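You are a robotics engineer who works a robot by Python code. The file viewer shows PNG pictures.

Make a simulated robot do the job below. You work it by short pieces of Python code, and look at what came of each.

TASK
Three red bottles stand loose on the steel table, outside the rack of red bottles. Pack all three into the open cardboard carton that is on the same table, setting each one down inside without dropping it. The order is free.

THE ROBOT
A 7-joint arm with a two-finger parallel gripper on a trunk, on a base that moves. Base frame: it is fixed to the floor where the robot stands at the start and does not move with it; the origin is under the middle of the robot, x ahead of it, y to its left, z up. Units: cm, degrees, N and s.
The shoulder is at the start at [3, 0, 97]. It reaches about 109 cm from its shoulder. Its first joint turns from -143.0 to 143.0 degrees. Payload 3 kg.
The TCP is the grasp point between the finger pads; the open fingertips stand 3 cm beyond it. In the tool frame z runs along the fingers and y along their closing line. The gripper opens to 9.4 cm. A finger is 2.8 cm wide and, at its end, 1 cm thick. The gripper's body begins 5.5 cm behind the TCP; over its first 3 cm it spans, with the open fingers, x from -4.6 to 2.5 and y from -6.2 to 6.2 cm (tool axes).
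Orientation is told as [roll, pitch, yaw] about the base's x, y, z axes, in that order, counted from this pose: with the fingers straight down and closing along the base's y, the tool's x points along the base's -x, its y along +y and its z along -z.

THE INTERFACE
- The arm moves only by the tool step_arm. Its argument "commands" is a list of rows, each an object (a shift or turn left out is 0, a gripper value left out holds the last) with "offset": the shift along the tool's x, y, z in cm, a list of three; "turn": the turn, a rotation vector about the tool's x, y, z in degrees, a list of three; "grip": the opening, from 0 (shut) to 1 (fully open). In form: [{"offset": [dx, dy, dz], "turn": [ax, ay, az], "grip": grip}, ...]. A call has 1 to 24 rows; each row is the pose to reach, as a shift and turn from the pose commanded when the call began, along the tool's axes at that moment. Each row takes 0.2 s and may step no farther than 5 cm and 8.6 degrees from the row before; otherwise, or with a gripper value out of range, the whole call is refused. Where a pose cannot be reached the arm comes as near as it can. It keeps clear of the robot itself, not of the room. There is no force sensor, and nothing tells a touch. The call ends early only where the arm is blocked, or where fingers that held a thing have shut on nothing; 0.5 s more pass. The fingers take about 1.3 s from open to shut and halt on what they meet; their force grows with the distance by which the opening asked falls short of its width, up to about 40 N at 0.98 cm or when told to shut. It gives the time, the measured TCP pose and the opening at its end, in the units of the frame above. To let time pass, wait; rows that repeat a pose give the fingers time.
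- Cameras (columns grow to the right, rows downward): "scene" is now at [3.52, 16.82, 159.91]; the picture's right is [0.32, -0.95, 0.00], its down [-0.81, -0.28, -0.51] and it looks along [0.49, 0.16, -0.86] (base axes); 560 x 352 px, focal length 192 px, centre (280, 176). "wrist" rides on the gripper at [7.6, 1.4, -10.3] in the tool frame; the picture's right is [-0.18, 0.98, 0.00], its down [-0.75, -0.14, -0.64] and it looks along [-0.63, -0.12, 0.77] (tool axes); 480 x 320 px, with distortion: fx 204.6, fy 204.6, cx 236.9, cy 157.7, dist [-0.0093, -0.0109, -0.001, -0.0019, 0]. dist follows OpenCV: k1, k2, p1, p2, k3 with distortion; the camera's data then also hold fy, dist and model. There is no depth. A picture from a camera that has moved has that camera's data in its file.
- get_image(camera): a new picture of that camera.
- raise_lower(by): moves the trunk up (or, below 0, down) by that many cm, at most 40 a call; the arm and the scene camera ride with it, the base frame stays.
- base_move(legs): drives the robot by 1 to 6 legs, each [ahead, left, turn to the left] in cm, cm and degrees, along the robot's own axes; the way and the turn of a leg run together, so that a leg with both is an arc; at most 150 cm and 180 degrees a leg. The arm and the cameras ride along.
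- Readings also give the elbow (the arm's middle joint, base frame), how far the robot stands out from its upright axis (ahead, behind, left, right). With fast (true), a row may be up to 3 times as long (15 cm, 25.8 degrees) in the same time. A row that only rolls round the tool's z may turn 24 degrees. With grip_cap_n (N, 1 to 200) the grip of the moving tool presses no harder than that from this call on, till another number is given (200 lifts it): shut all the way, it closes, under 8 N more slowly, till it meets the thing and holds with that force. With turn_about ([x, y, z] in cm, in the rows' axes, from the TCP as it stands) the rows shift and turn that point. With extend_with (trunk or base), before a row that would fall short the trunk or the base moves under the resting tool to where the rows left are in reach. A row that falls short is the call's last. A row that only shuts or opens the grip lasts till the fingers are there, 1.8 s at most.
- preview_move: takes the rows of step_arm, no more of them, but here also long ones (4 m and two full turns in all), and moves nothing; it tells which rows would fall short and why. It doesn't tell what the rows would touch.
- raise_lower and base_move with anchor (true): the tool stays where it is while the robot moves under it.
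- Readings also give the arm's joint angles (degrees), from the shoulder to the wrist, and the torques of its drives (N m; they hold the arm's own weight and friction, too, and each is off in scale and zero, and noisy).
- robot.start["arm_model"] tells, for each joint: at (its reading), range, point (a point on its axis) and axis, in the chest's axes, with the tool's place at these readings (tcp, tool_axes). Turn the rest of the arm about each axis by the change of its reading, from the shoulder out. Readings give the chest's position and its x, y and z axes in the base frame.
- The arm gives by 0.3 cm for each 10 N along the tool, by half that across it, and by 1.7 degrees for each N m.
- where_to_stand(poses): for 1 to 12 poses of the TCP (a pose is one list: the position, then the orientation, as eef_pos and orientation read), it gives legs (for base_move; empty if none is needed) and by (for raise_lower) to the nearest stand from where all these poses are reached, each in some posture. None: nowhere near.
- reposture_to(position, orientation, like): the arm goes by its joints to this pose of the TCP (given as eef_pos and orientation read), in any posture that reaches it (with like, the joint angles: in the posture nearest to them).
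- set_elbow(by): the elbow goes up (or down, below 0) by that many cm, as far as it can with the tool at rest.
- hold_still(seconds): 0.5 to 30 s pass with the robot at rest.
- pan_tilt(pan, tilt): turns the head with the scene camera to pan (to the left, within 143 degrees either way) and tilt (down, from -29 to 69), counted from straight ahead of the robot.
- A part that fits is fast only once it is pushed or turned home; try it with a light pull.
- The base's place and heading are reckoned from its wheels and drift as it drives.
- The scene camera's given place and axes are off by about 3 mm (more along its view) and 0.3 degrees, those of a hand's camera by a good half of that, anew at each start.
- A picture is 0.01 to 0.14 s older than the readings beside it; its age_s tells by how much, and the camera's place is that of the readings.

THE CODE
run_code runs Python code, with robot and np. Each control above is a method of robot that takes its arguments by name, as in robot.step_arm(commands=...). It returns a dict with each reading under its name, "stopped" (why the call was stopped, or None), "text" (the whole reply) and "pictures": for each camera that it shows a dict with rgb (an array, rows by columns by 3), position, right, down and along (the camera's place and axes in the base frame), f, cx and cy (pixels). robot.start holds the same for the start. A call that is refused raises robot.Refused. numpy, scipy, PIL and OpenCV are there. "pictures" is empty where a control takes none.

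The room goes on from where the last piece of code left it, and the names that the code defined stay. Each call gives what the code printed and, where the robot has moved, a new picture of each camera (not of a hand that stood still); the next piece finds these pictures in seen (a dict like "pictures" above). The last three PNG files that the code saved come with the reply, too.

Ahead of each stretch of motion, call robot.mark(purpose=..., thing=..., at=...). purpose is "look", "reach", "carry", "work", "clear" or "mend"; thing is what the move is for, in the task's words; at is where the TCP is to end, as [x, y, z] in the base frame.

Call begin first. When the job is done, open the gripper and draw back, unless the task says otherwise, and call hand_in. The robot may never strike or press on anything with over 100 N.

Request:
begin()

```text
The code runs in /workdir/runs/start0.
time_s: 0.0
eef_pos: [10.4, 55.84, 101.31]
orientation: [-0.1, 0.1, 0.0]
gripper_width: 9.39
joint angles: [-73.5, 13.2, -8.0, 18.6, 13.5, 21.8, 78.1]
joint torques: [-0.18, -14.55, 1.09, -4.4, 0.07, -0.02, -0.05]
elbow: [6.36, 36.84, 137.98]
trunk travel left (down, up): [-6.1, 32.9]
robot x, y, heading: [0.04, -0.06, -0.0]
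stands out: [26.7, 26.6, 62.1, 23.5]
chest position: [0.08, 0.4, 105.37]
chest axes: [[1.0, 0.0, -0.0005], [0.0, 1.0, -0.0041], [0.0005, 0.0041, 1.0]]
head pan, tilt: [18.6, 58.9]
at 0 s; pictures: scene, wrist
```

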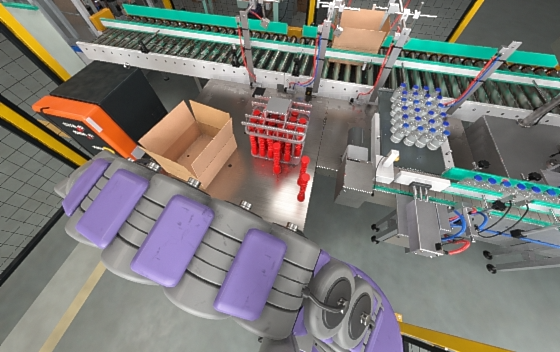

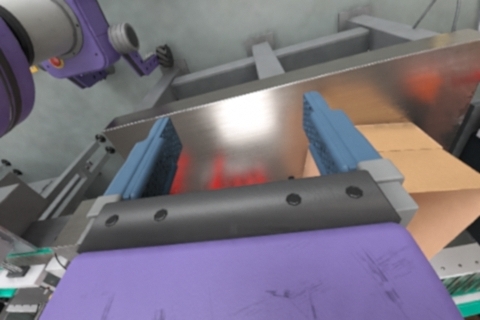

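```python
from PIL import Image
import cv2
s=robot.start
for k,v in s.items():
    if k not in('pictures',): print(k,':',v)
for c,p in s['pictures'].items():
    print(c,{k:v for k,v in p.items() if k!='rgb'})
im=s['pictures']['scene']['rgb']
Image.fromarray(im).resize((1680,1056),Image.LANCZOS).save('a.png')
Image.fromarray(im[80:240,130:350]).resize((1540,1120),Image.LANCZOS).save('b.png')
```

```text
stopped : None
text : time_s: 0.0
eef_pos: [10.4, 55.84, 101.31]
orientation: [-0.1, 0.1, 0.0]
gripper_width: 9.39
joint angles: [-73.5, 13.2, -8.0, 18.6, 13.5, 21.8, 78.1]
joint torques: [-0.18, -14.55, 1.09, -4.4, 0.07, -0.02, -0.05]
elbow: [6.36, 36.84, 137.98]
trunk travel left (down, up): [-6.1, 32.9]
robot x, y, heading: [0.04, -0.06, -0.0]
stands out: [26.7, 26.6, 62.1, 23.5]
chest position: [0.08, 0.4, 105.37]
chest axes: [[1.0, 0.0, -0.0005], [0.0, 1.0, -0.0041], [0.0005, 0.0041, 1.0]]
head pan, tilt: [18.6, 58.9]
time_s : 0.0
eef_pos : [10.4, 55.84, 101.31]
orientation : [-0.1, 0.1, 0.0]
gripper_width : 9.39
joint angles : [-73.5, 13.2, -8.0, 18.6, 13.5, 21.8, 78.1]
joint torques : [-0.18, -14.55, 1.09, -4.4, 0.07, -0.02, -0.05]
elbow : [6.36, 36.84, 137.98]
trunk travel left (down, up) : [-6.1, 32.9]
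robot x, y, heading : [0.04, -0.06, -0.0]
stands out : [26.7, 26.6, 62.1, 23.5]
chest position : [0.08, 0.4, 105.37]
chest axes : [[1.0, 0.0, -0.0005], [0.0, 1.0, -0.0041], [0.0005, 0.0041, 1.0]]
head pan, tilt : [18.6, 58.9]
arm_model : {'at': [-73.46, 13.21, -7.98, 18.6, 13.51, 21.77, 78.09], 'range': [[-141.0, 141.0], [-24.0, 37.0], [-36.0, 36.0], [-17.0, 37.0], [-164.0, 164.0], [-39.0, 39.0], [-172.0, 172.0]], 'point': [[2.95, -0.4, -8.41], [4.24, 3.92, 12.85], [5.8, 12.44, 23.34], [6.4, 36.23, 32.52], [7.68, 42.31, 29.71], [10.32, 54.9, 15.98], [10.32, 54.94, 9.98]], 'axis': [[0.0005, 0.0041, -1.0], [-2.8758, 0.8543, 0.002], [0.4393, 1.4818, -1.2693], [-3.8859, 0.4263, -0.8473], [0.1875, 0.892, -0.4113], [-2.9355, 0.6187, 0.0033], [0.0003, 0.007, -1.0]], 'slides': [False, False, False, False, False, False, False], 'tcp': [10.33, 55.03, -3.52], 'tool_axes': [[-1.0, -0.0001, -0.0003], [-0.0001, 1.0, 0.007], [0.0003, 0.007, -1.0]]}
scene {'position': array([  3.52,  16.82, 159.91]), 'right': array([ 0.319 , -0.9477,  0.0037]), 'down': array([-0.8119, -0.2753, -0.5148]), 'along': array([ 0.4889,  0.1612, -0.8573]), 'f': 191.8, 'cx': 280.0, 'cy': 176.0, 'age_s': 0.112}
wrist {'position': array([  2.8 ,  57.23, 111.68]), 'right': array([ 0.1841,  0.9829, -0.0021]), 'down': array([ 0.7538, -0.1399,  0.642 ]), 'along': array([ 0.6308, -0.1198, -0.7667]), 'f': 204.6, 'cx': 236.9, 'cy': 157.7, 'fy': 204.6, 'dist': array([-0.0093, -0.0109, -0.001 , -0.0019,  0.    ]), 'model': 'radial', 'age_s': 0.13}
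at 0 s; pictures: a.png, b.png
```

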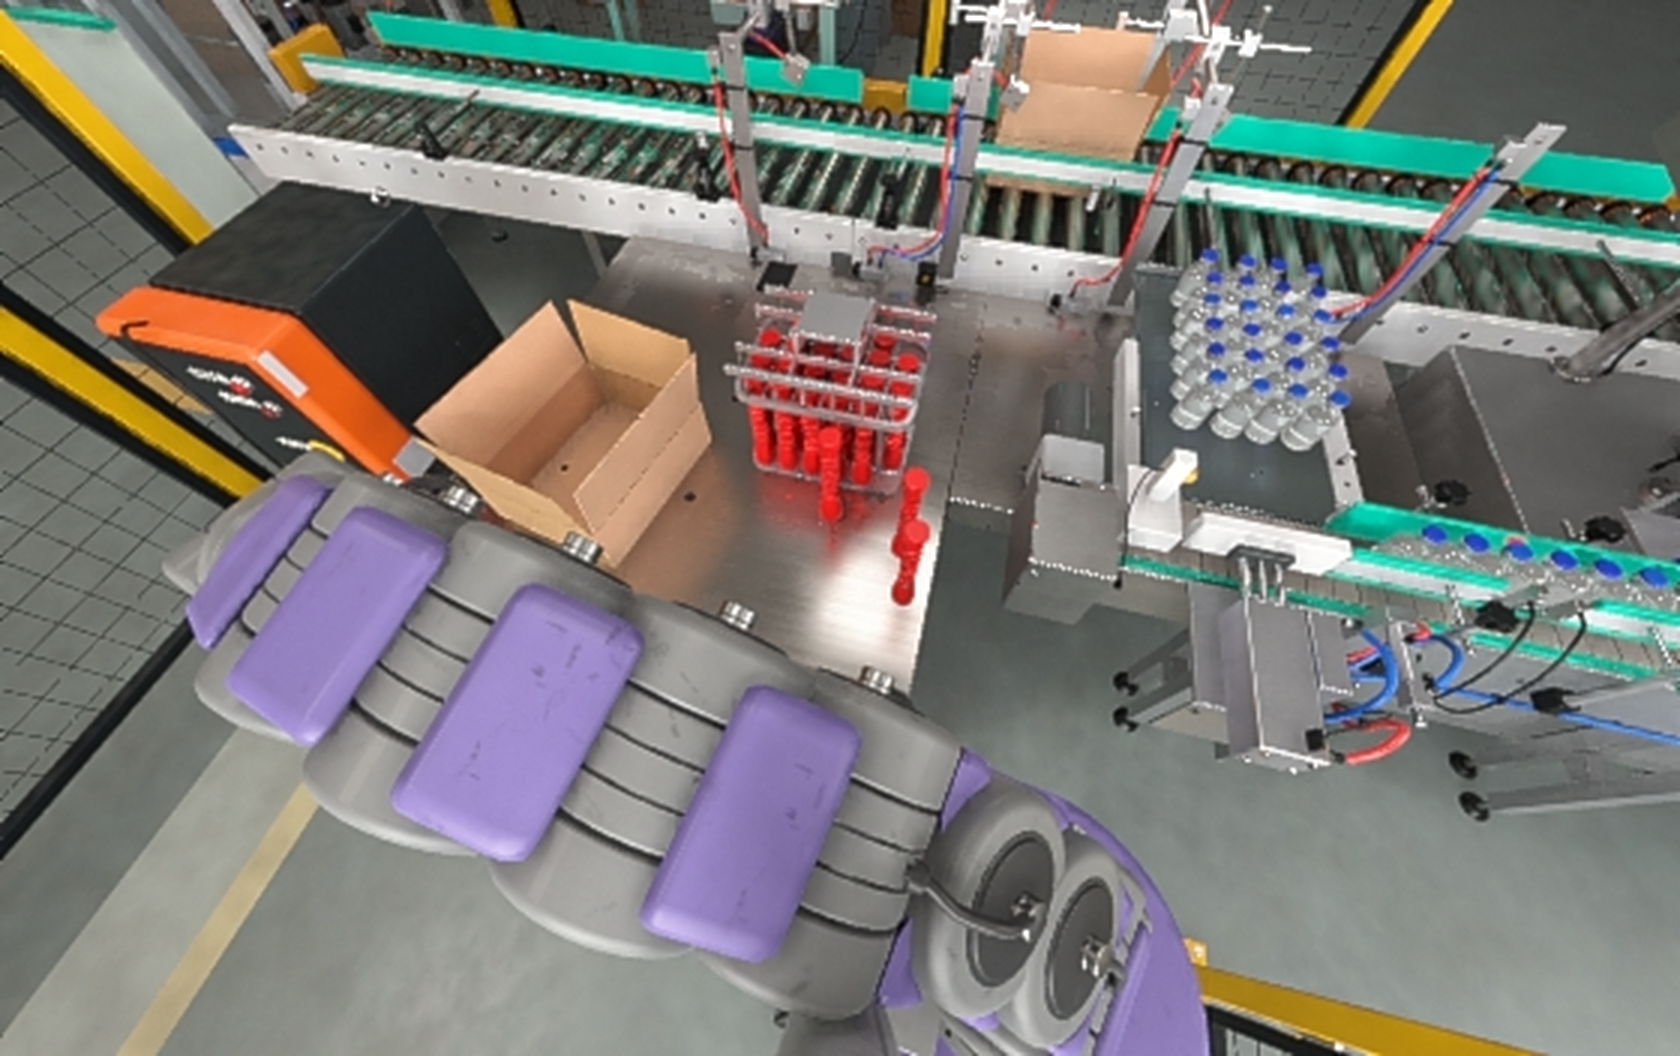

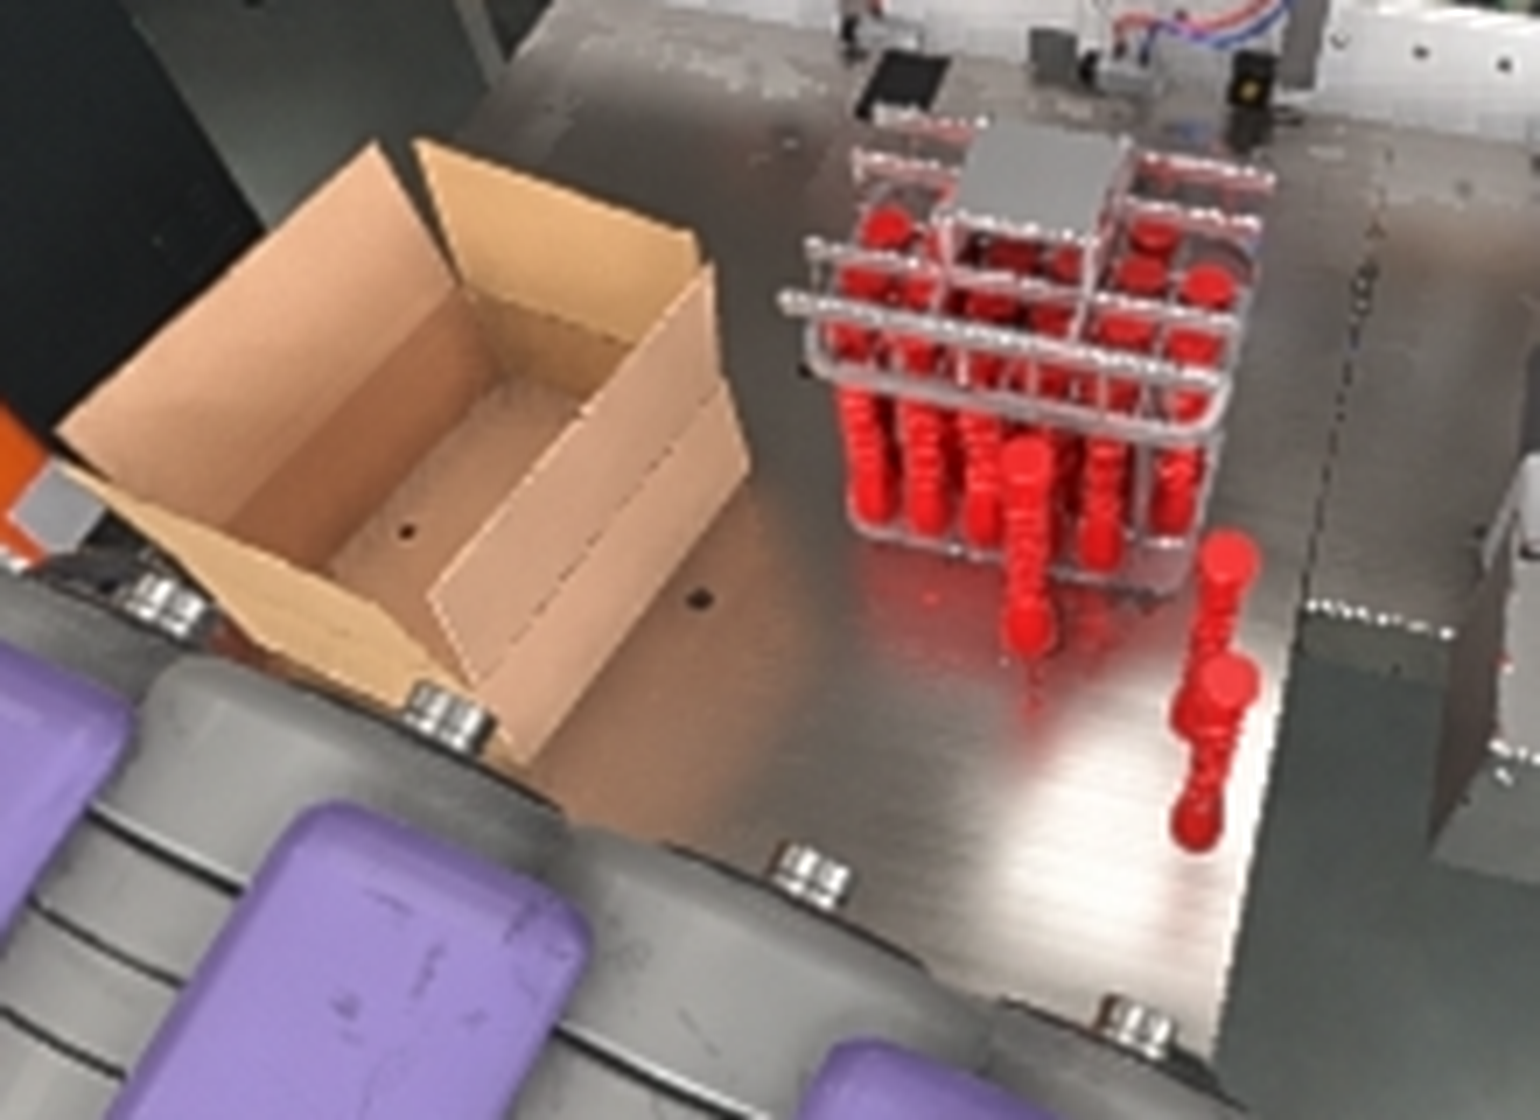

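```python
S0=s['pictures']['scene']; W0=s['pictures']['wrist']
def ray(p,u,v):
    if 'dist' in p:
        K=np.array([[p['f'],0,p['cx']],[0,p.get('fy',p['f']),p['cy']],[0,0,1.]])
        x,y=cv2.undistortPoints(np.array([[[u,v]]],float),K,np.array(p['dist'],float))[0,0]
    else:
        x=(u-p['cx'])/p['f'];y=(v-p['cy'])/p['f']
    d=x*np.array(p['right'])+y*np.array(p['down'])+np.array(p['along'])
    return np.array(p['position'],float),d/np.linalg.norm(d)
def onz(p,u,v,z):
    o,d=ray(p,u,v); return o+d*(z-o[2])/d[2]
def proj(p,X):
    X=np.atleast_2d(np.array(X,float))-p['position']
    c=np.stack([X@p['right'],X@p['down'],X@p['along']],1)
    if 'dist' in p:
        K=np.array([[p['f'],0,p['cx']],[0,p.get('fy',p['f']),p['cy']],[0,0,1.]])
        return cv2.projectPoints(c,np.zeros(3),np.zeros(3),K,np.array(p['dist'],float))[0][:,0]
    return np.stack([p['cx']+p['f']*c[:,0]/c[:,2],p['cy']+p['f']*c[:,1]/c[:,2]],1)
def tri(*obs):
    A=np.zeros((3,3));b=np.zeros(3);rs=[ray(*o) for o in obs]
    for o,d in rs:
        M=np.eye(3)-np.outer(d,d);A+=M;b+=M@o
    X=np.linalg.solve(A,b)
    return X,[round(float(np.linalg.norm(np.cross(X-o,d))),2) for o,d in rs]
def crop(p,x0,y0,x1,y1,k,name,pts=None,grid=10,lines=None):
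    im=p['rgb'][y0:y1,x0:x1]
    im=np.array(Image.fromarray(im).resize(((x1-x0)*k,(y1-y0)*k),Image.BICUBIC))
    f=lambda u,v:(int(round((u-x0+.5)*k-.5)),int(round((v-y0+.5)*k-.5)))
    if grid:
        for u in range((x0//grid+1)*grid,x1,grid):
            cv2.line(im,(f(u,0)[0],0),(f(u,0)[0],10),(255,255,0),1);cv2.putText(im,str(u),(f(u,0)[0]-12,22),0,.4,(255,255,0),1)
            for v in range((y0//grid+1)*grid,y1,grid): cv2.circle(im,f(u,v),1,(0,255,255),-1)
        for v in range((y0//grid+1)*grid,y1,grid):
            cv2.putText(im,str(v),(2,f(0,v)[1]+4),0,.4,(255,255,0),1)
    if pts is not None:
        for u,v in pts: cv2.circle(im,f(u,v),3,(0,255,0),1)
    if lines is not None:
        for L in lines:
            q=proj(p,L)
            for a,b in zip(q[:-1],q[1:]): cv2.line(im,f(*a),f(*b),(0,255,0),1)
    Image.fromarray(im).save(name)
np.set_printoptions(precision=2,suppress=True,linewidth=150)
crop(W0,0,0,480,320,3,'a.png',grid=20)
crop(S0,130,90,250,200,10,'b.png')
crop(S0,240,120,330,240,10,'c.png')
for z in (60,65,70,75,80):
    print(z,onz(S0,229.5,165,z),onz(W0,292,177,z),onz(W0,104,131,z),onz(W0,478,30,z),onz(S0,303,230,z),onz(S0,316,167,z))
```

```text
60 [57.95 68.24 60.  ] [57.79 66.91 60.  ] [27.91 12.11 60.  ] [ 18.37 109.92  60.  ] [33.3  13.83 60.  ] [73.96 16.37 60.  ]
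65 [55.22 65.67 65.  ] [52.47 65.98 65.  ] [25.48 16.47 65.  ] [ 16.86 104.82  65.  ] [31.81 13.98 65.  ] [70.43 16.39 65.  ]
70 [52.5  63.09 70.  ] [47.15 65.04 70.  ] [23.05 20.84 70.  ] [15.36 99.72 70.  ] [30.32 14.13 70.  ] [66.91 16.41 70.  ]
75 [49.78 60.52 75.  ] [41.83 64.1  75.  ] [20.62 25.2  75.  ] [13.85 94.62 75.  ] [28.83 14.28 75.  ] [63.38 16.44 75.  ]
80 [47.05 57.95 80.  ] [36.51 63.16 80.  ] [18.19 29.57 80.  ] [12.34 89.53 80.  ] [27.34 14.43 80.  ] [59.86 16.46 80.  ]
at 0 s; pictures: a.png, b.png, c.png
```

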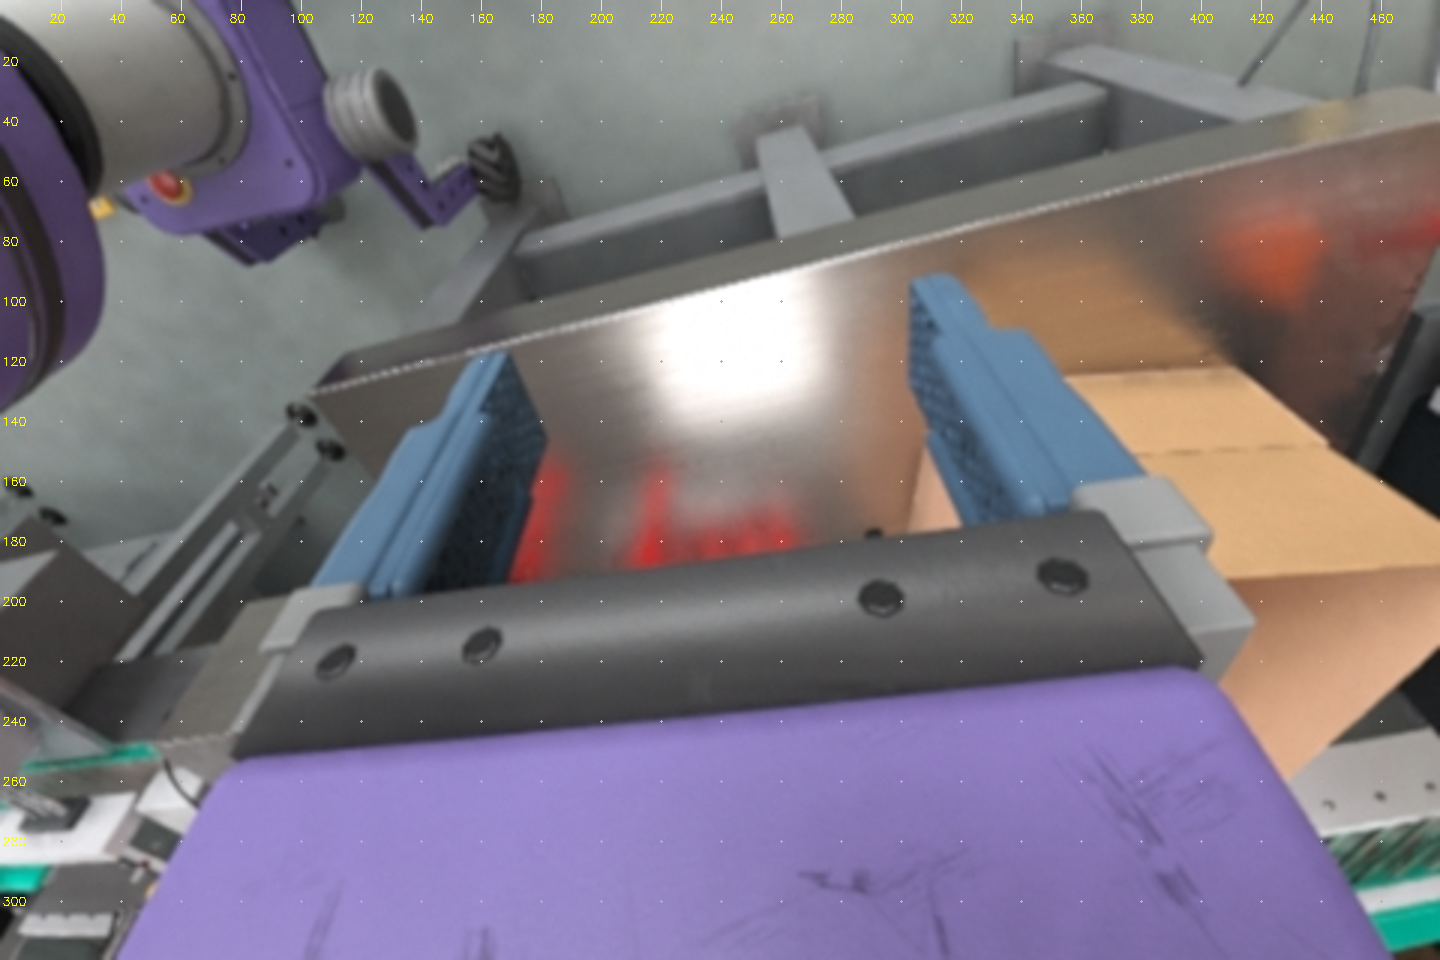

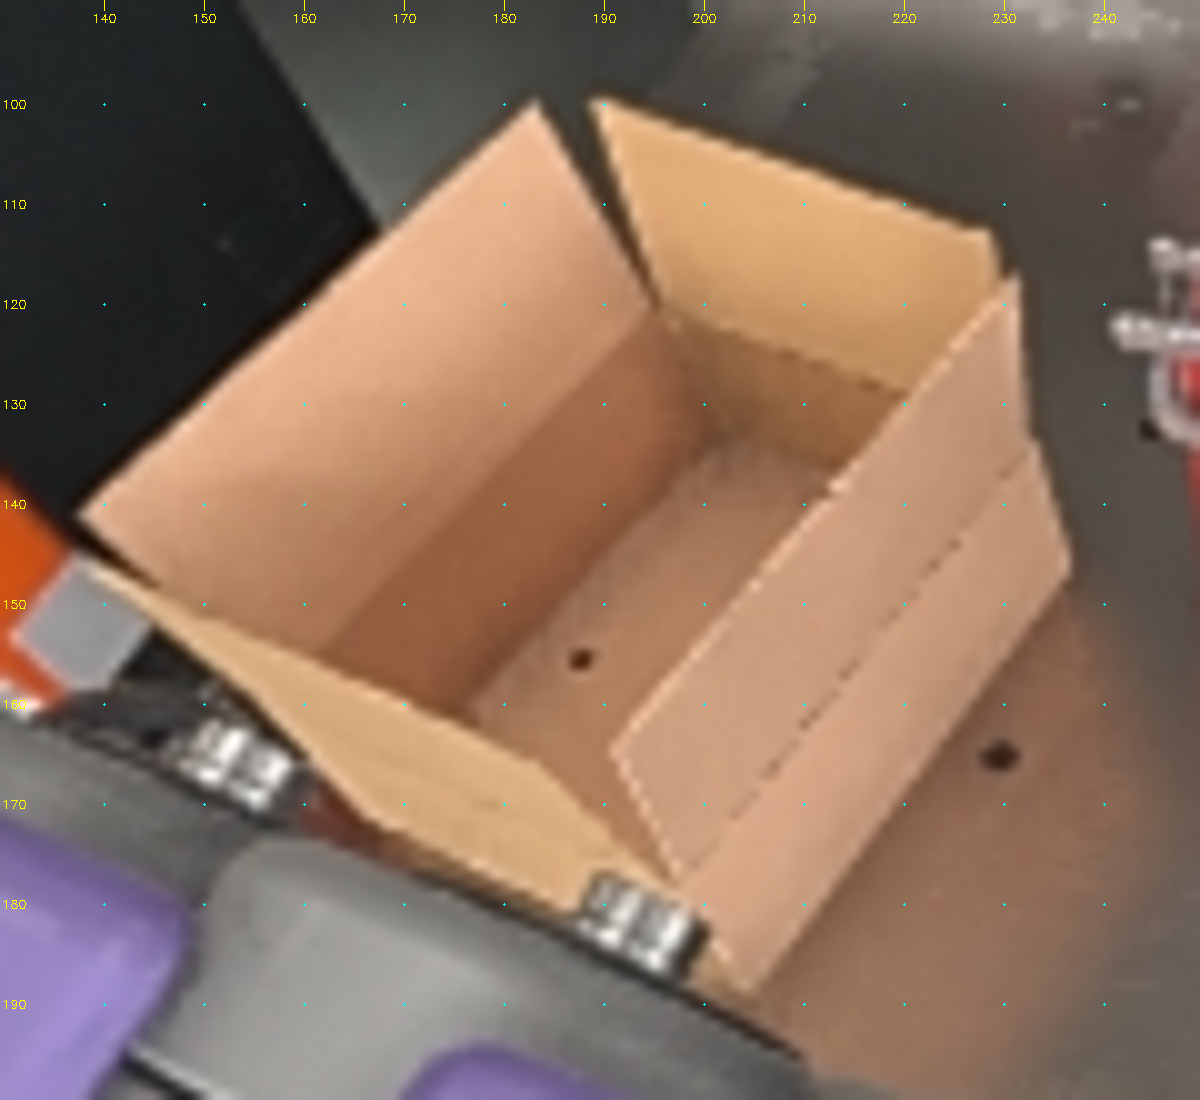

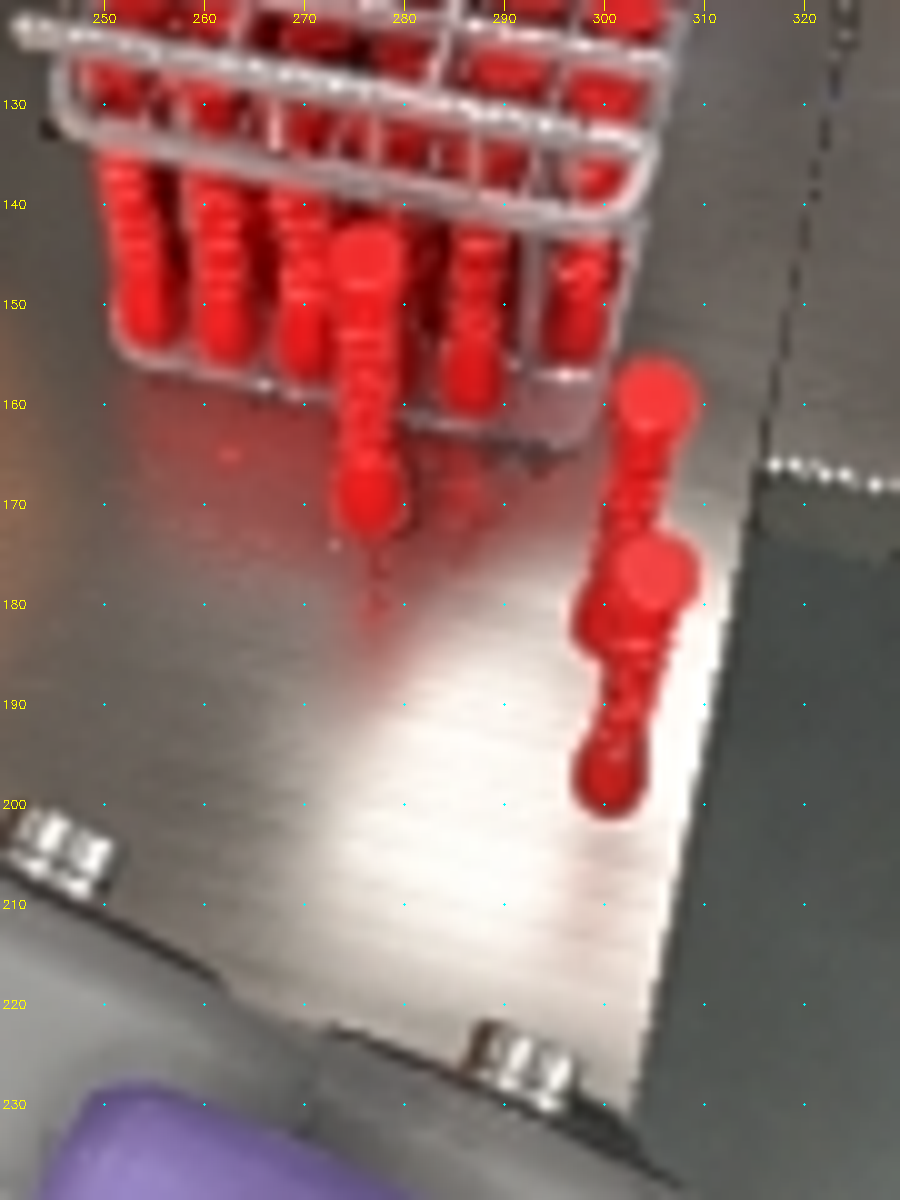

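```python
print('dot',tri((S0,229.5,165.2),(W0,291,178)))
print('carton NL bottom',tri((S0,166,171.5),(W0,411,122)))
def height(p,u,v,xy):
    o,d=ray(p,u,v); t=((np.array(xy[:2])-o[:2])@d[:2])/(d[:2]@d[:2]); X=o+t*d; return X
for zt in (60,61,62):
    print('zt',zt)
    for n,b,t in (('A',(300.6,198),(305.3,176.7)),('B',(300.3,182.3),(305.2,159.2)),('C',(276.5,170),(276.2,145.3))):
        B=onz(S0,*b,zt);T=height(S0,*t,B);print(n,B,T, 'dia',7.5*((B-S0['position'])@S0['along'])/S0['f'],8.6*((T-S0['position'])@S0['along'])/S0['f'])
    for n,b,r,fl in (('NR',(205,189),(198,178),(190.5,164.5)),('FR',(236.7,146.5),(233,134),(231.3,117)),('FL',(201.5,133.5),(195.5,120.5),(183.3,99.5)),('NL',(166,171.5),(155,159),(138,146))):
        B=onz(S0,*b,zt);print(n,B,height(S0,*r,B),height(S0,*fl,B))
```

```text
dot (array([56.16, 66.48, 62.4 ]), [0.46, 0.46])
carton NL bottom (array([ 40.25, 100.77,  61.77]), [0.53, 0.53])
zt 60
A [50.43 19.86 60.  ] [50.42 19.95 83.64] dia 4.2651942675849455 3.9826920763561158
B [60.23 22.75 60.  ] [60.25 22.55 83.41] dia 4.470845226579725 4.225829797389228
C [63.91 39.04 60.  ] [63.95 38.92 83.45] dia 4.643838224296291 4.423475363445673
NR [38.08 74.19 60.  ] [38.42 73.98 72.24] [39.09 73.55 84.12]
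FR [73.01 70.37 60.  ] [73.   70.38 71.9 ] [74.03 68.98 84.87]
FL [75.73 98.66 60.  ] [75.9  98.51 71.82] [75.18 99.14 88.03]
NL [ 41.05 103.    60.  ] [ 41.33 102.87  72.69] [ 39.85 103.5   85.32]
zt 61
A [49.96 19.83 61.  ] [49.95 19.91 84.4 ] dia 4.222503903581493 3.942829279075002
B [59.66 22.69 61.  ] [59.68 22.49 84.17] dia 4.426096500460421 4.183533432687104
C [63.3  38.82 61.  ] [63.35 38.7  84.22] dia 4.597358009860336 4.379200762670519
NR [37.74 73.61 61.  ] [38.07 73.41 73.12] [38.74 72.98 84.88]
FR [72.31 69.83 61.  ] [72.3  69.85 72.79] [73.33 68.46 85.62]
FL [75.   97.85 61.  ] [75.17 97.7  72.7 ] [74.47 98.31 88.75]
NL [ 40.68 102.13  61.  ] [ 40.96 102.01  73.57] [ 39.49 102.63  86.07]
zt 62
A [49.49 19.8  62.  ] [49.48 19.88 85.16] dia 4.17981353957804 3.9029664817938867
B [59.1  22.63 62.  ] [59.12 22.44 84.94] dia 4.381347774341115 4.141237067984981
C [62.7 38.6 62. ] [62.74 38.48 84.98] dia 4.55087779542438 4.334926161895365
NR [37.39 73.04 62.  ] [37.72 72.84 74.  ] [38.38 72.42 85.64]
FR [71.62 69.3  62.  ] [71.61 69.31 73.67] [72.62 67.94 86.37]
FL [74.28 97.03 62.  ] [74.45 96.88 73.58] [73.75 97.49 89.47]
NL [ 40.3  101.27  62.  ] [ 40.58 101.15  74.44] [ 39.13 101.76  86.82]
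at 0 s; pictures: none, as the robot has not moved
```

```python
zt=62
for n,b,t,t2 in (('FL',(251.5,155),(245.5,132),(242,122)),('FR',(297,165),(303,142),(305,134))):
    B=onz(S0,*b,zt+0.5);print(n,B,height(S0,*t,B),height(S0,*t2,B))
for z in (90,95,100): print('plate',z,onz(S0,265,110,z),onz(S0,288,114,z),onz(S0,291,100,z))
print('feet',[onz(W0,*q,0) for q in ((178,62),(187,76),(245,38),(272,31),(338,14),(339,36))])
print('wheel',onz(W0,165,57,4), 'table corners',onz(W0,104,131,62),onz(W0,479,40,62))
for name,poses in (('bottles',[[49.5,19.8,82,0,0,0],[59.1,22.5,82,0,0,0],[62.7,38.5,82,0,0,0],[62.7,38.5,112,0,0,0]]),
   ('carton',[[50,82,83,0,0,0],[50,82,112,0,0,0]]),
   ('carton c',[[56,85,83,0,0,0],[56,85,112,0,0,0]]),
   ('all',[[49.5,19.8,82,0,0,0],[59.1,22.5,82,0,0,0],[62.7,38.5,82,0,0,0],[62.7,38.5,112,0,0,0],[63,85,83,0,0,0],[63,85,112,0,0,0],[49,85,83,0,0,0],[49,85,112,0,0,0]])):
    print(name,robot.where_to_stand(poses=poses)['text'])
```

```text
FL [67.98 57.19 62.5 ] [67.61 57.78 83.16] [67.23 58.35 90.47]
FR [69.89 27.77 62.5 ] [70.08 26.38 83.97] [70.13 26.03 89.94]
plate 90 [79.89 50.73 90.  ] [80.91 38.14 90.  ] [92.25 39.93 90.  ]
plate 95 [74.43 48.3  95.  ] [75.38 36.62 95.  ] [85.9  38.28 95.  ]
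plate 100 [ 68.97  45.88 100.  ] [ 69.84  35.09 100.  ] [ 79.56  36.63 100.  ]
feet [array([26.34, 21.93,  0.  ]), array([33.91, 24.09,  0.  ]), array([21.94, 57.42,  0.  ]), array([21.35, 70.4 ,  0.  ]), array([ 19.86, 100.43,   0.  ]), array([ 29.06, 101.88,   0.  ])]
wheel [22.14 17.8   4.  ] table corners [26.94 13.85 62.  ] [ 19.98 109.09  62.  ]
bottles legs: [[0.0, 7.5, 0.0]]
by: 10.0
carton legs: [[0.0, 37.5, 0.0]]
by: 10.0
carton c legs: [[0.0, 37.5, 0.0]]
by: 10.0
all legs: [[0.0, 52.5, 0.0], [0.0, 0.0, 90.0]]
by: 10.0
at 0 s; pictures: scene, wrist
```

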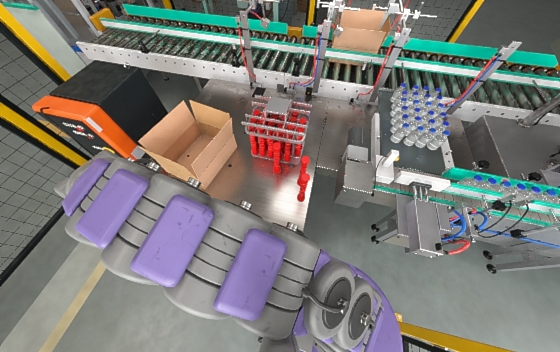

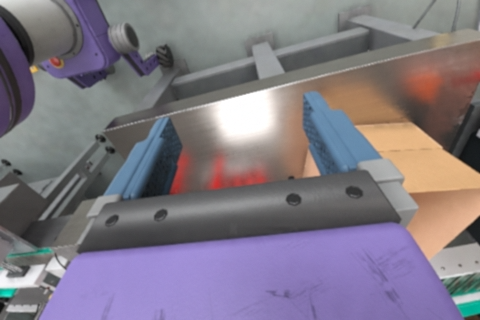

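```python
from scipy.spatial.transform import Rotation as Rot, Slerp
R0=np.diag([-1.,1,-1])
def Rof(o): return Rot.from_euler('xyz',o,degrees=True).as_matrix()@R0
def oof(R): return Rot.from_matrix(R@R0.T).as_euler('xyz',degrees=True)
cmdP=np.array(s['eef_pos']); cmdR=Rof(s['orientation'])
def row(P,R,g=None,P0=None,Rr=None):
    P0=cmdP if P0 is None else P0; Rr=cmdR if Rr is None else Rr
    r={'offset':[float(x) for x in Rr.T@(np.array(P,float)-P0)],'turn':[float(x) for x in Rot.from_matrix(Rr.T@R).as_rotvec(degrees=True)]}
    if g is not None: r['grip']=float(g)
    return r
r=robot.preview_move(commands=[row([49.5,19.8,100],Rof([0,0,0])),row([49.5,19.8,82],Rof([0,0,0]))])
print({k:v for k,v in r.items() if k!='pictures'})
r=robot.preview_move(commands=[row([62.7,38.5,100],Rof([0,0,0])),row([62.7,38.5,82],Rof([0,0,0])),row([62.7,38.5,112],Rof([0,0,0]))])
print({k:v for k,v in r.items() if k!='pictures'})
```

```text
{'stopped': None, 'text': 'every row is in reach', 'every row is in reach': ''}
{'stopped': None, 'text': 'would fall short: row 3 (row 3: joint 6 at its end (1 is at the shoulder); short by 7.5 cm and 0.0 degrees; the last pose is in reach with the trunk moved by 10.0 cm; with extend_with the robot looks for a place from which the rows are in reach)', 'would fall short': 'row 3 (row 3: joint 6 at its end (1 is at the shoulder); short by 7.5 cm and 0.0 degrees; the last pose is in reach with the trunk moved by 10.0 cm; with extend_with the robot looks for a place from which the rows are in reach)'}
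at 0 s; pictures: scene, wrist
```

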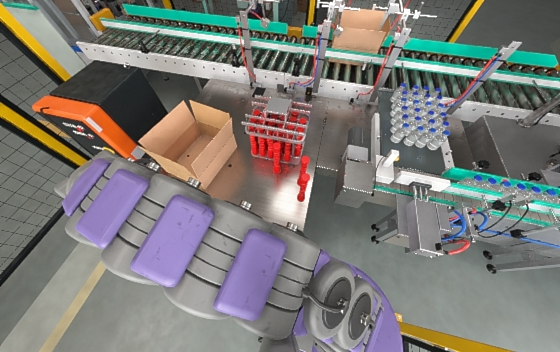

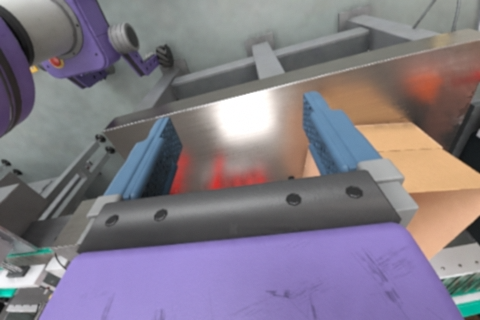

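```python
import time
t0=time.time()
az=np.radians(45)
for z in (112,105,98,91,84,77,70,63,56):
    out=[]
    for rad in (40,48,56,64,70,75,80,85,90):
        P=[3+rad*np.cos(az),rad*np.sin(az),z]
        t=robot.preview_move(commands=[row([3+60*np.cos(az),60*np.sin(az),90],Rof([0,0,0])),row(P,Rof([0,0,0]))])['text']
        import re
        m=re.search(r'row 2: (.*?); short by ([\d.]+) cm and ([\d.]+)',t)
        out.append('ok' if 'every row' in t else (m.group(1)[:7]+':'+m.group(2)+'/'+m.group(3) if m else t[:60]))
    print(z,out)
print(time.time()-t0)
```

```text
112 ['ok', 'ok', 'ok', 'ok', 'joint 6:2.5/0.0', 'joint 6:7.9/0.0', 'joint 6:12.7/0.0', 'joint 6:17.5/0.0', 'joint 6:22.1/0.0']
105 ['ok', 'ok', 'ok', 'ok', 'ok', 'joint 6:4.8/0.0', 'joint 6:9.8/0.0', 'joint 6:14.6/0.0', 'joint 6:19.4/0.0']
98 ['ok', 'ok', 'ok', 'ok', 'ok', 'joint 6:2.7/0.0', 'the arm:7.7/0.0', 'the arm:12.7/0.0', 'the arm:17.6/0.0']
91 ['ok', 'ok', 'ok', 'ok', 'ok', 'the arm:1.8/0.0', 'the arm:6.7/0.0', 'the arm:11.7/0.0', 'the arm:16.8/0.0']
84 ['ok', 'ok', 'ok', 'ok', 'ok', 'the arm:1.7/0.0', 'the arm:6.9/0.0', 'the arm:11.9/0.0', 'the arm:16.9/0.0']
77 ['ok', 'ok', 'ok', 'ok', 'ok', 'the arm:2.6/0.0', 'the arm:8.0/0.0', 'the arm:13.1/0.0', 'the arm:18.1/0.0']
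70 ['ok', 'ok', 'ok', 'ok', 'ok', 'joint 2:4.3/0.0', 'the arm:10.1/0.0', 'the arm:15.2/0.0', 'the arm:20.2/0.0']
63 ['ok', 'ok', 'ok', 'ok', 'joint 2:1.3/0.0', 'joint 2:7.4/0.0', 'joint 2:12.9/0.0', 'joint 2:18.0/0.0', 'the arm:22.9/0.0']
56 ['ok', 'ok', 'ok', 'ok', 'joint 2:6.1/0.0', 'joint 2:11.3/0.0', 'joint 2:16.5/0.0', 'joint 2:21.4/0.0', 'joint 2:26.1/0.0']
25.94361901283264
at 0 s; pictures: scene, wrist
```

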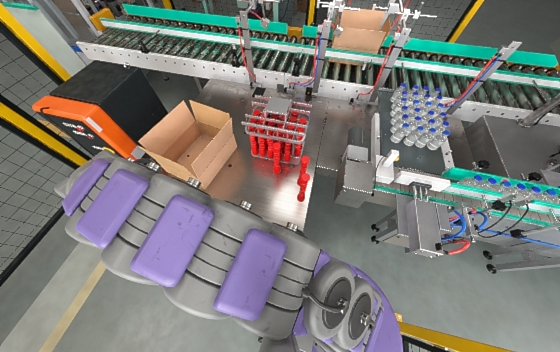

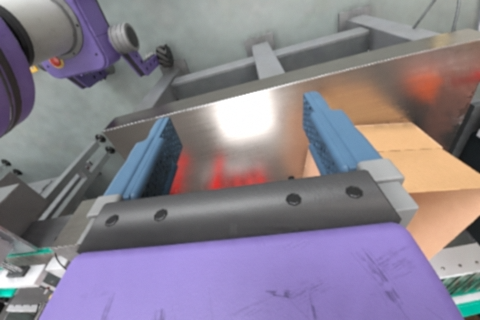

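```python
robot.mark(purpose="look",thing="floor on the way to the stand between the bottles and the carton",at=[10.4,55.8,101.3])
r=robot.pan_tilt(pan=110,tilt=62)
print(r['text'])
p=robot.get_image(camera='scene')['pictures']['scene']
print(p['position'])
fp=lambda x,y:[[x+26.7,y+23.5,0],[x+26.7,y-23.5,0],[x-26.6,y-23.5,0],[x-26.6,y+23.5,0],[x+26.7,y+23.5,0]]
crop(p,0,0,560,352,2,'a.png',grid=0,lines=[fp(0,0),fp(-6.5,50)])
S1=p
```

```text
time_s: 2.1
eef_pos: [10.38, 55.84, 101.31]
orientation: [-0.1, 0.2, 0.0]
gripper_width: 9.39
joint angles: [-73.4, 13.2, -8.0, 18.6, 13.5, 21.8, 78.1]
joint torques: [0.02, -14.81, 1.17, -4.18, 0.08, -0.08, -0.12]
elbow: [6.36, 36.77, 137.99]
trunk travel left (down, up): [-6.1, 32.9]
robot x, y, heading: [0.04, -0.06, -0.0]
stands out: [26.7, 26.7, 62.1, 23.5]
chest position: [0.07, 0.41, 105.37]
chest axes: [[1.0, 0.0, -0.0005], [0.0, 1.0, -0.0041], [0.0005, 0.0041, 1.0]]
head pan, tilt: [109.9, 61.9]
[ -5.11  20.71 159.54]
at 2 s; pictures: scene, wrist, a.png
```

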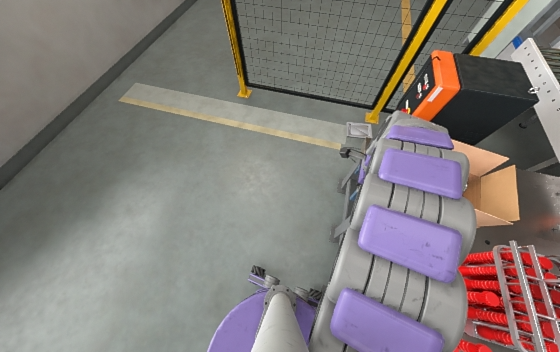

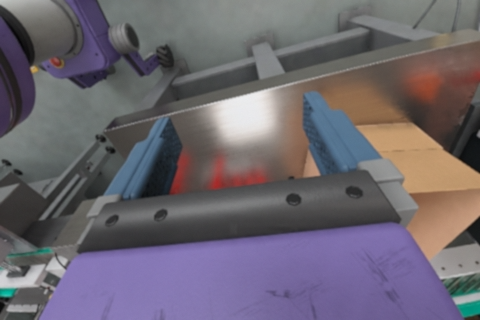

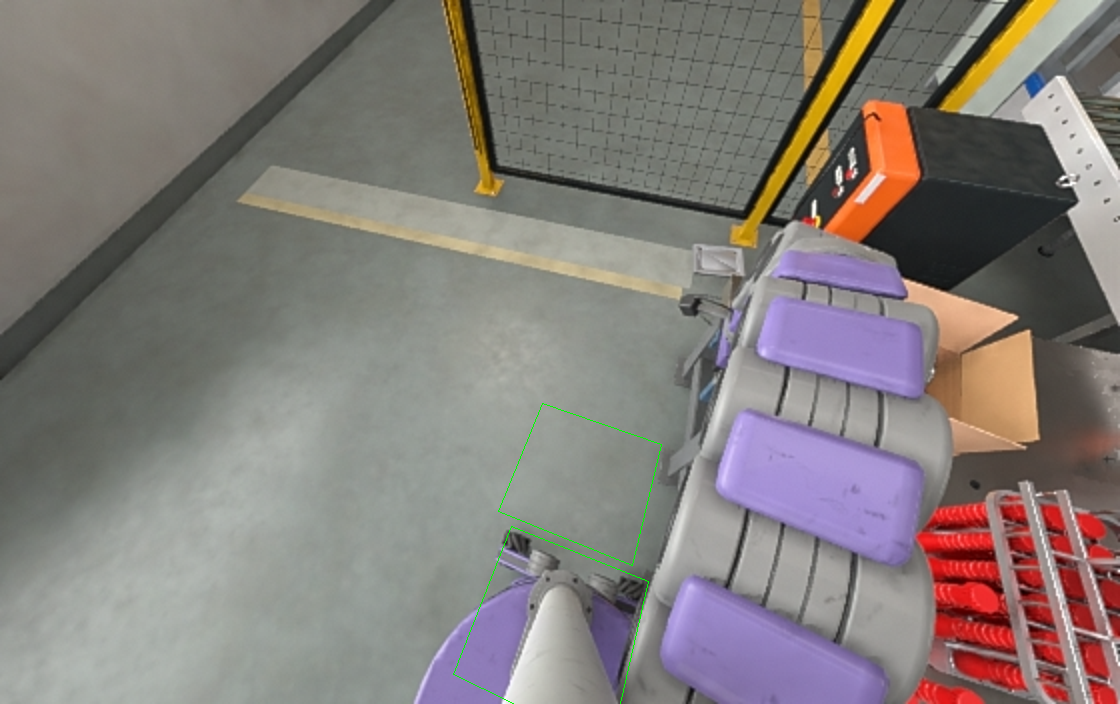

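```python
robot.mark(purpose="reach",thing="loose red bottles (stand that also reaches the carton)",at=[3.9,105.8,113.3])
r=robot.pan_tilt(pan=-8,tilt=58)
r=robot.raise_lower(by=12)
print(r['text'])
S2=robot.get_image(camera='scene')['pictures']['scene'];W2=robot.get_image(camera='wrist')['pictures']['wrist']
r=robot.base_move(legs=[[-6.5,50,0]])
print(r['text'],r['stopped'])
S3=robot.get_image(camera='scene')['pictures']['scene'];W3=robot.get_image(camera='wrist')['pictures']['wrist']
crop(S3,0,0,560,352,3,'a.png',grid=20)
crop(S2,0,0,560,352,3,'b.png',grid=20)
```

```text
time_s: 5.7
eef_pos: [10.48, 55.84, 106.85]
orientation: [-0.1, 0.2, 0.0]
gripper_width: 9.39
joint angles: [-73.7, 13.2, -7.7, 18.6, 13.1, 21.9, 78.2]
joint torques: [0.43, -14.78, 0.42, -4.34, 0.12, -0.15, -0.05]
elbow: [6.52, 37.02, 143.19]
out of reach, approached as far as the arm can: row 1 (row 1: the arm would meet the robot's body; short by 6.6 cm and 0.0 degrees)
trunk travel left (down, up): [-11.5, 27.5]
robot x, y, heading: [0.04, -0.06, -0.0]
stands out: [26.7, 26.6, 62.1, 23.5]
chest position: [0.05, 0.51, 110.64]
chest axes: [[1.0, 0.0, -0.0005], [0.0, 1.0, -0.004], [0.0005, 0.004, 1.0]]
head pan, tilt: [-8.0, 58.0]
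time_s: 9.2
eef_pos: [3.64, 106.4, 106.71]
orientation: [-0.2, 0.0, 0.2]
gripper_width: 9.39
joint angles: [-73.7, 13.2, -7.7, 18.6, 13.1, 21.8, 78.2]
joint torques: [0.17, -15.68, 0.68, -4.87, 0.04, -0.14, -0.06]
elbow: [0.02, 87.25, 142.96]
trunk travel left (down, up): [-11.5, 27.5]
robot x, y, heading: [-6.61, 50.15, 0.0]
stands out: [28.0, 28.2, 62.1, 26.5]
chest position: [-6.52, 50.86, 110.79]
chest axes: [[1.0, 0.0035, -0.0005], [-0.0035, 1.0, -0.0042], [0.0005, 0.0042, 1.0]]
head pan, tilt: [-8.0, 58.0] None
at 9 s; pictures: scene, wrist, a.png, b.png
```

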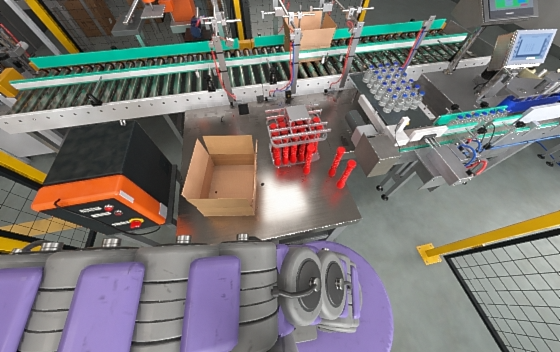

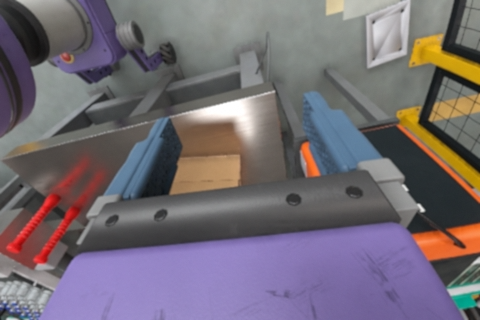

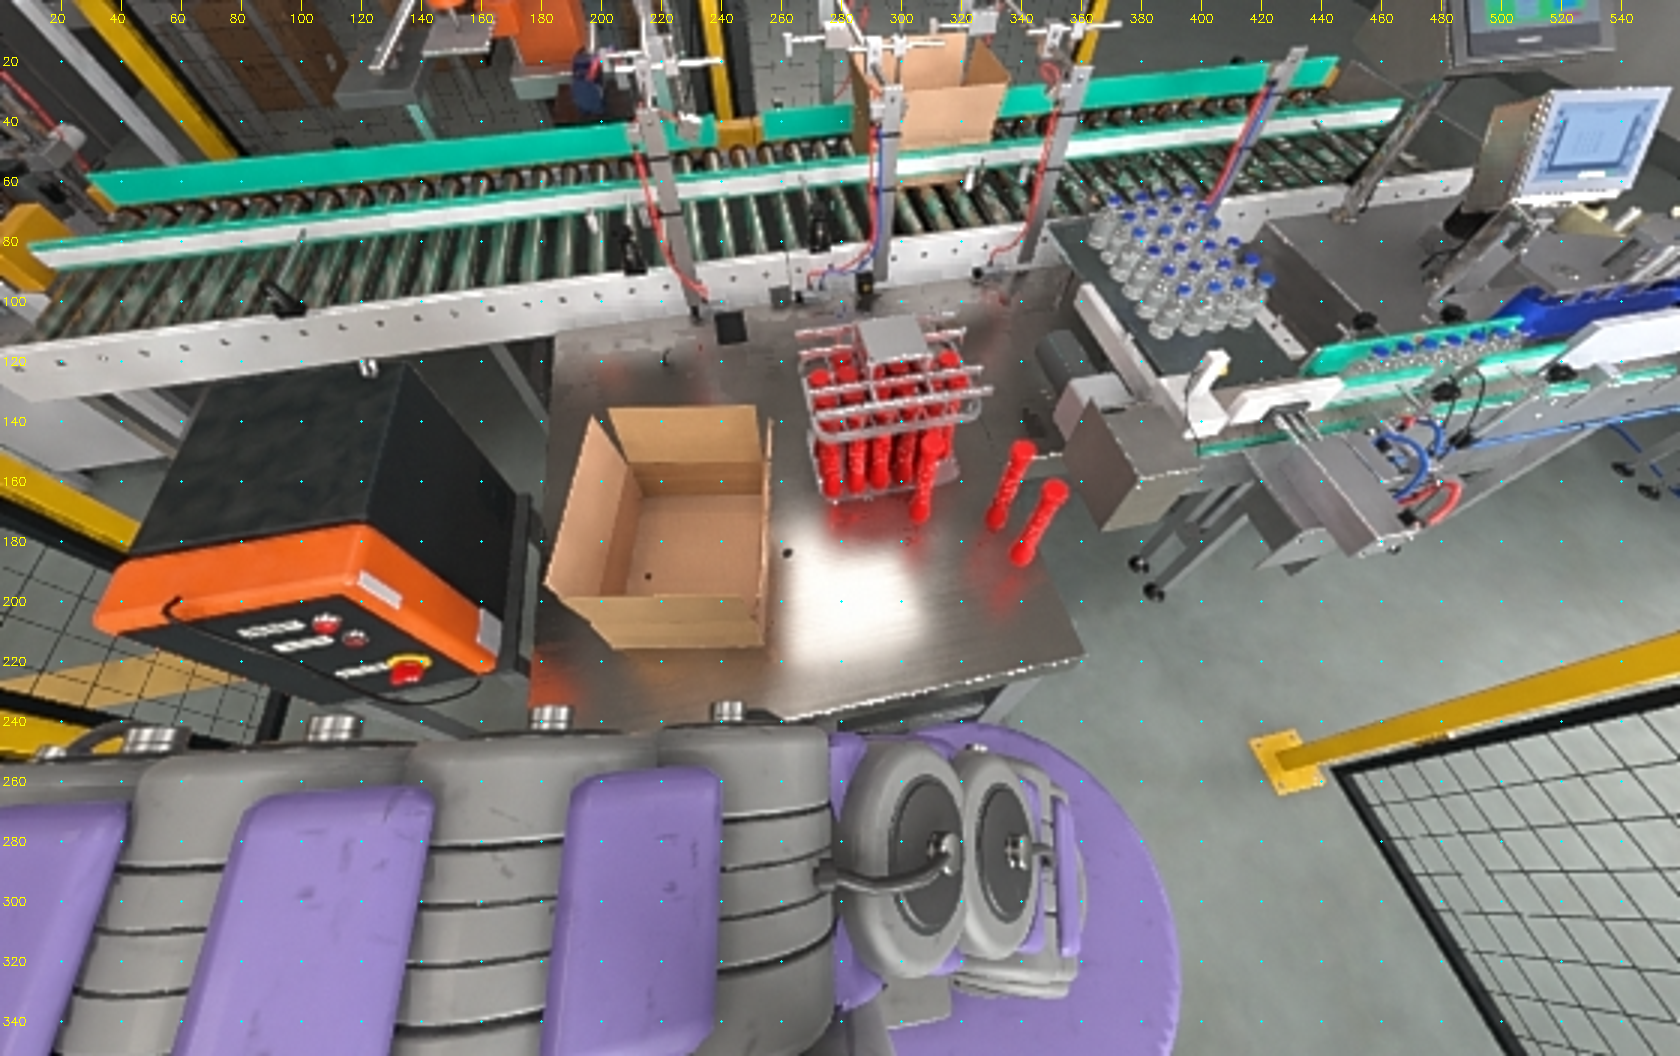

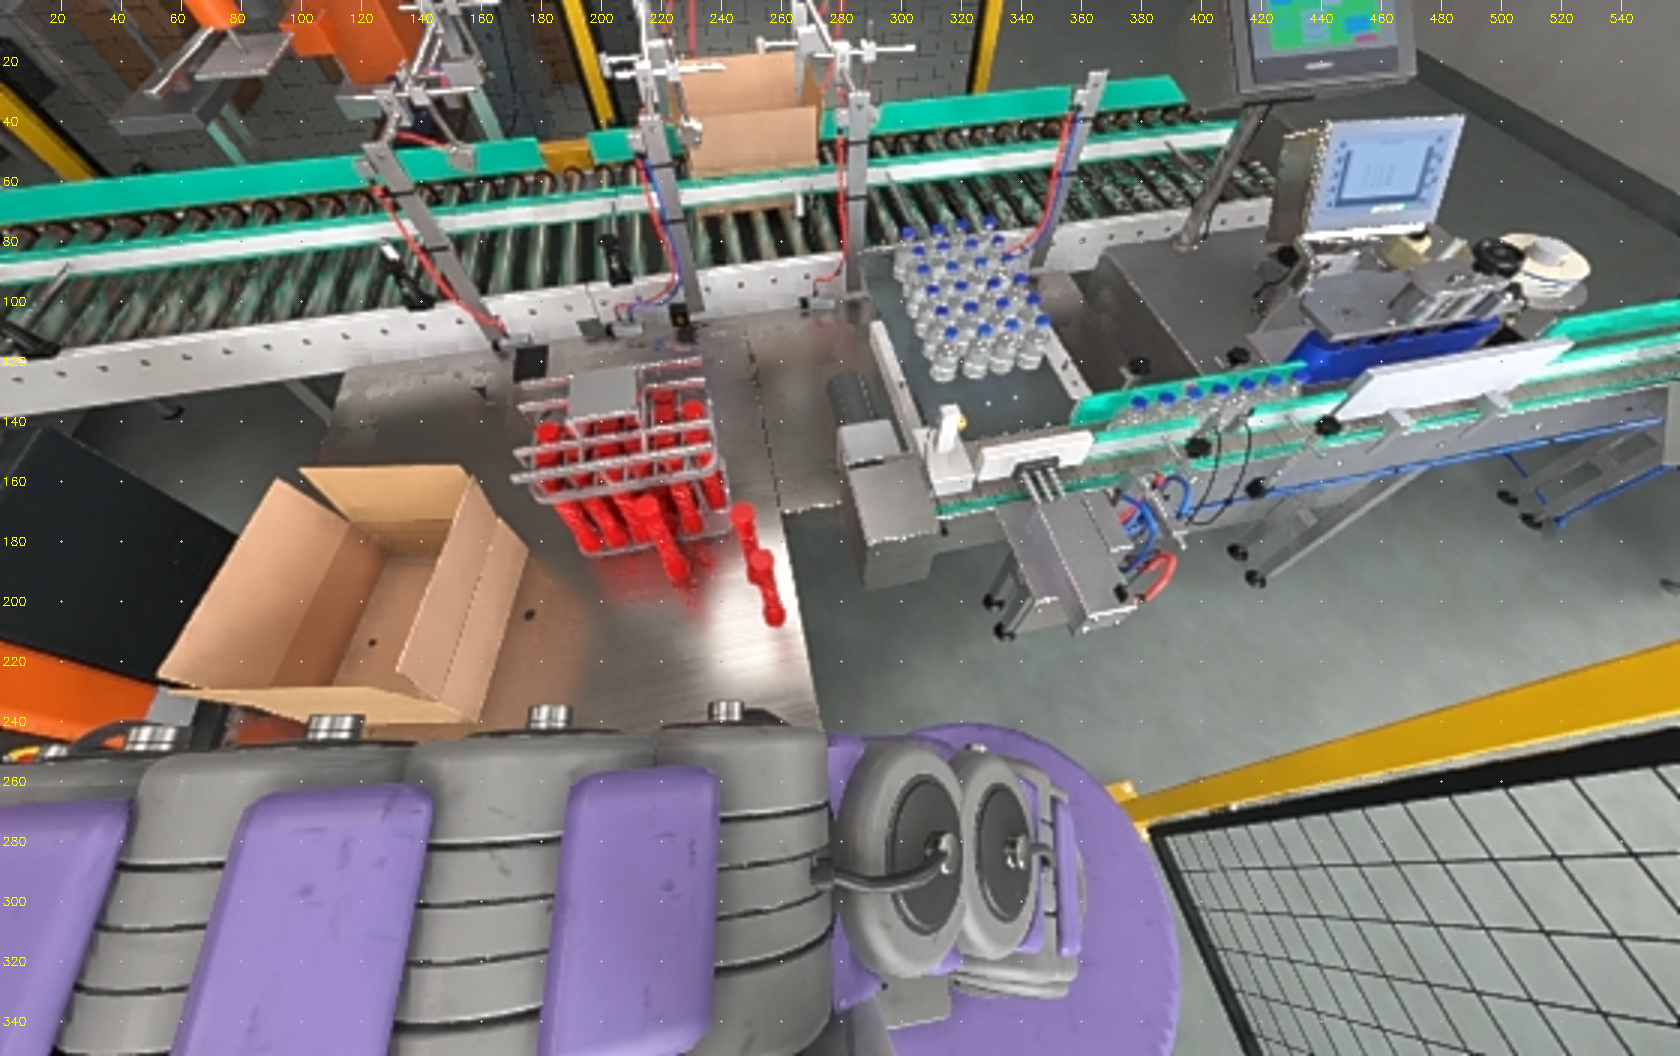

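```python
crop(S3,260,100,370,225,9,'a.png')
crop(S3,172,125,272,225,11,'b.png')
crop(W3,0,140,130,280,8,'c.png')
print(S3['position'],W3['position'])
```

```text
[ -2.7   64.22 165.34] [ -4.   107.86 117.06]
at 9 s; pictures: a.png, b.png, c.png
```

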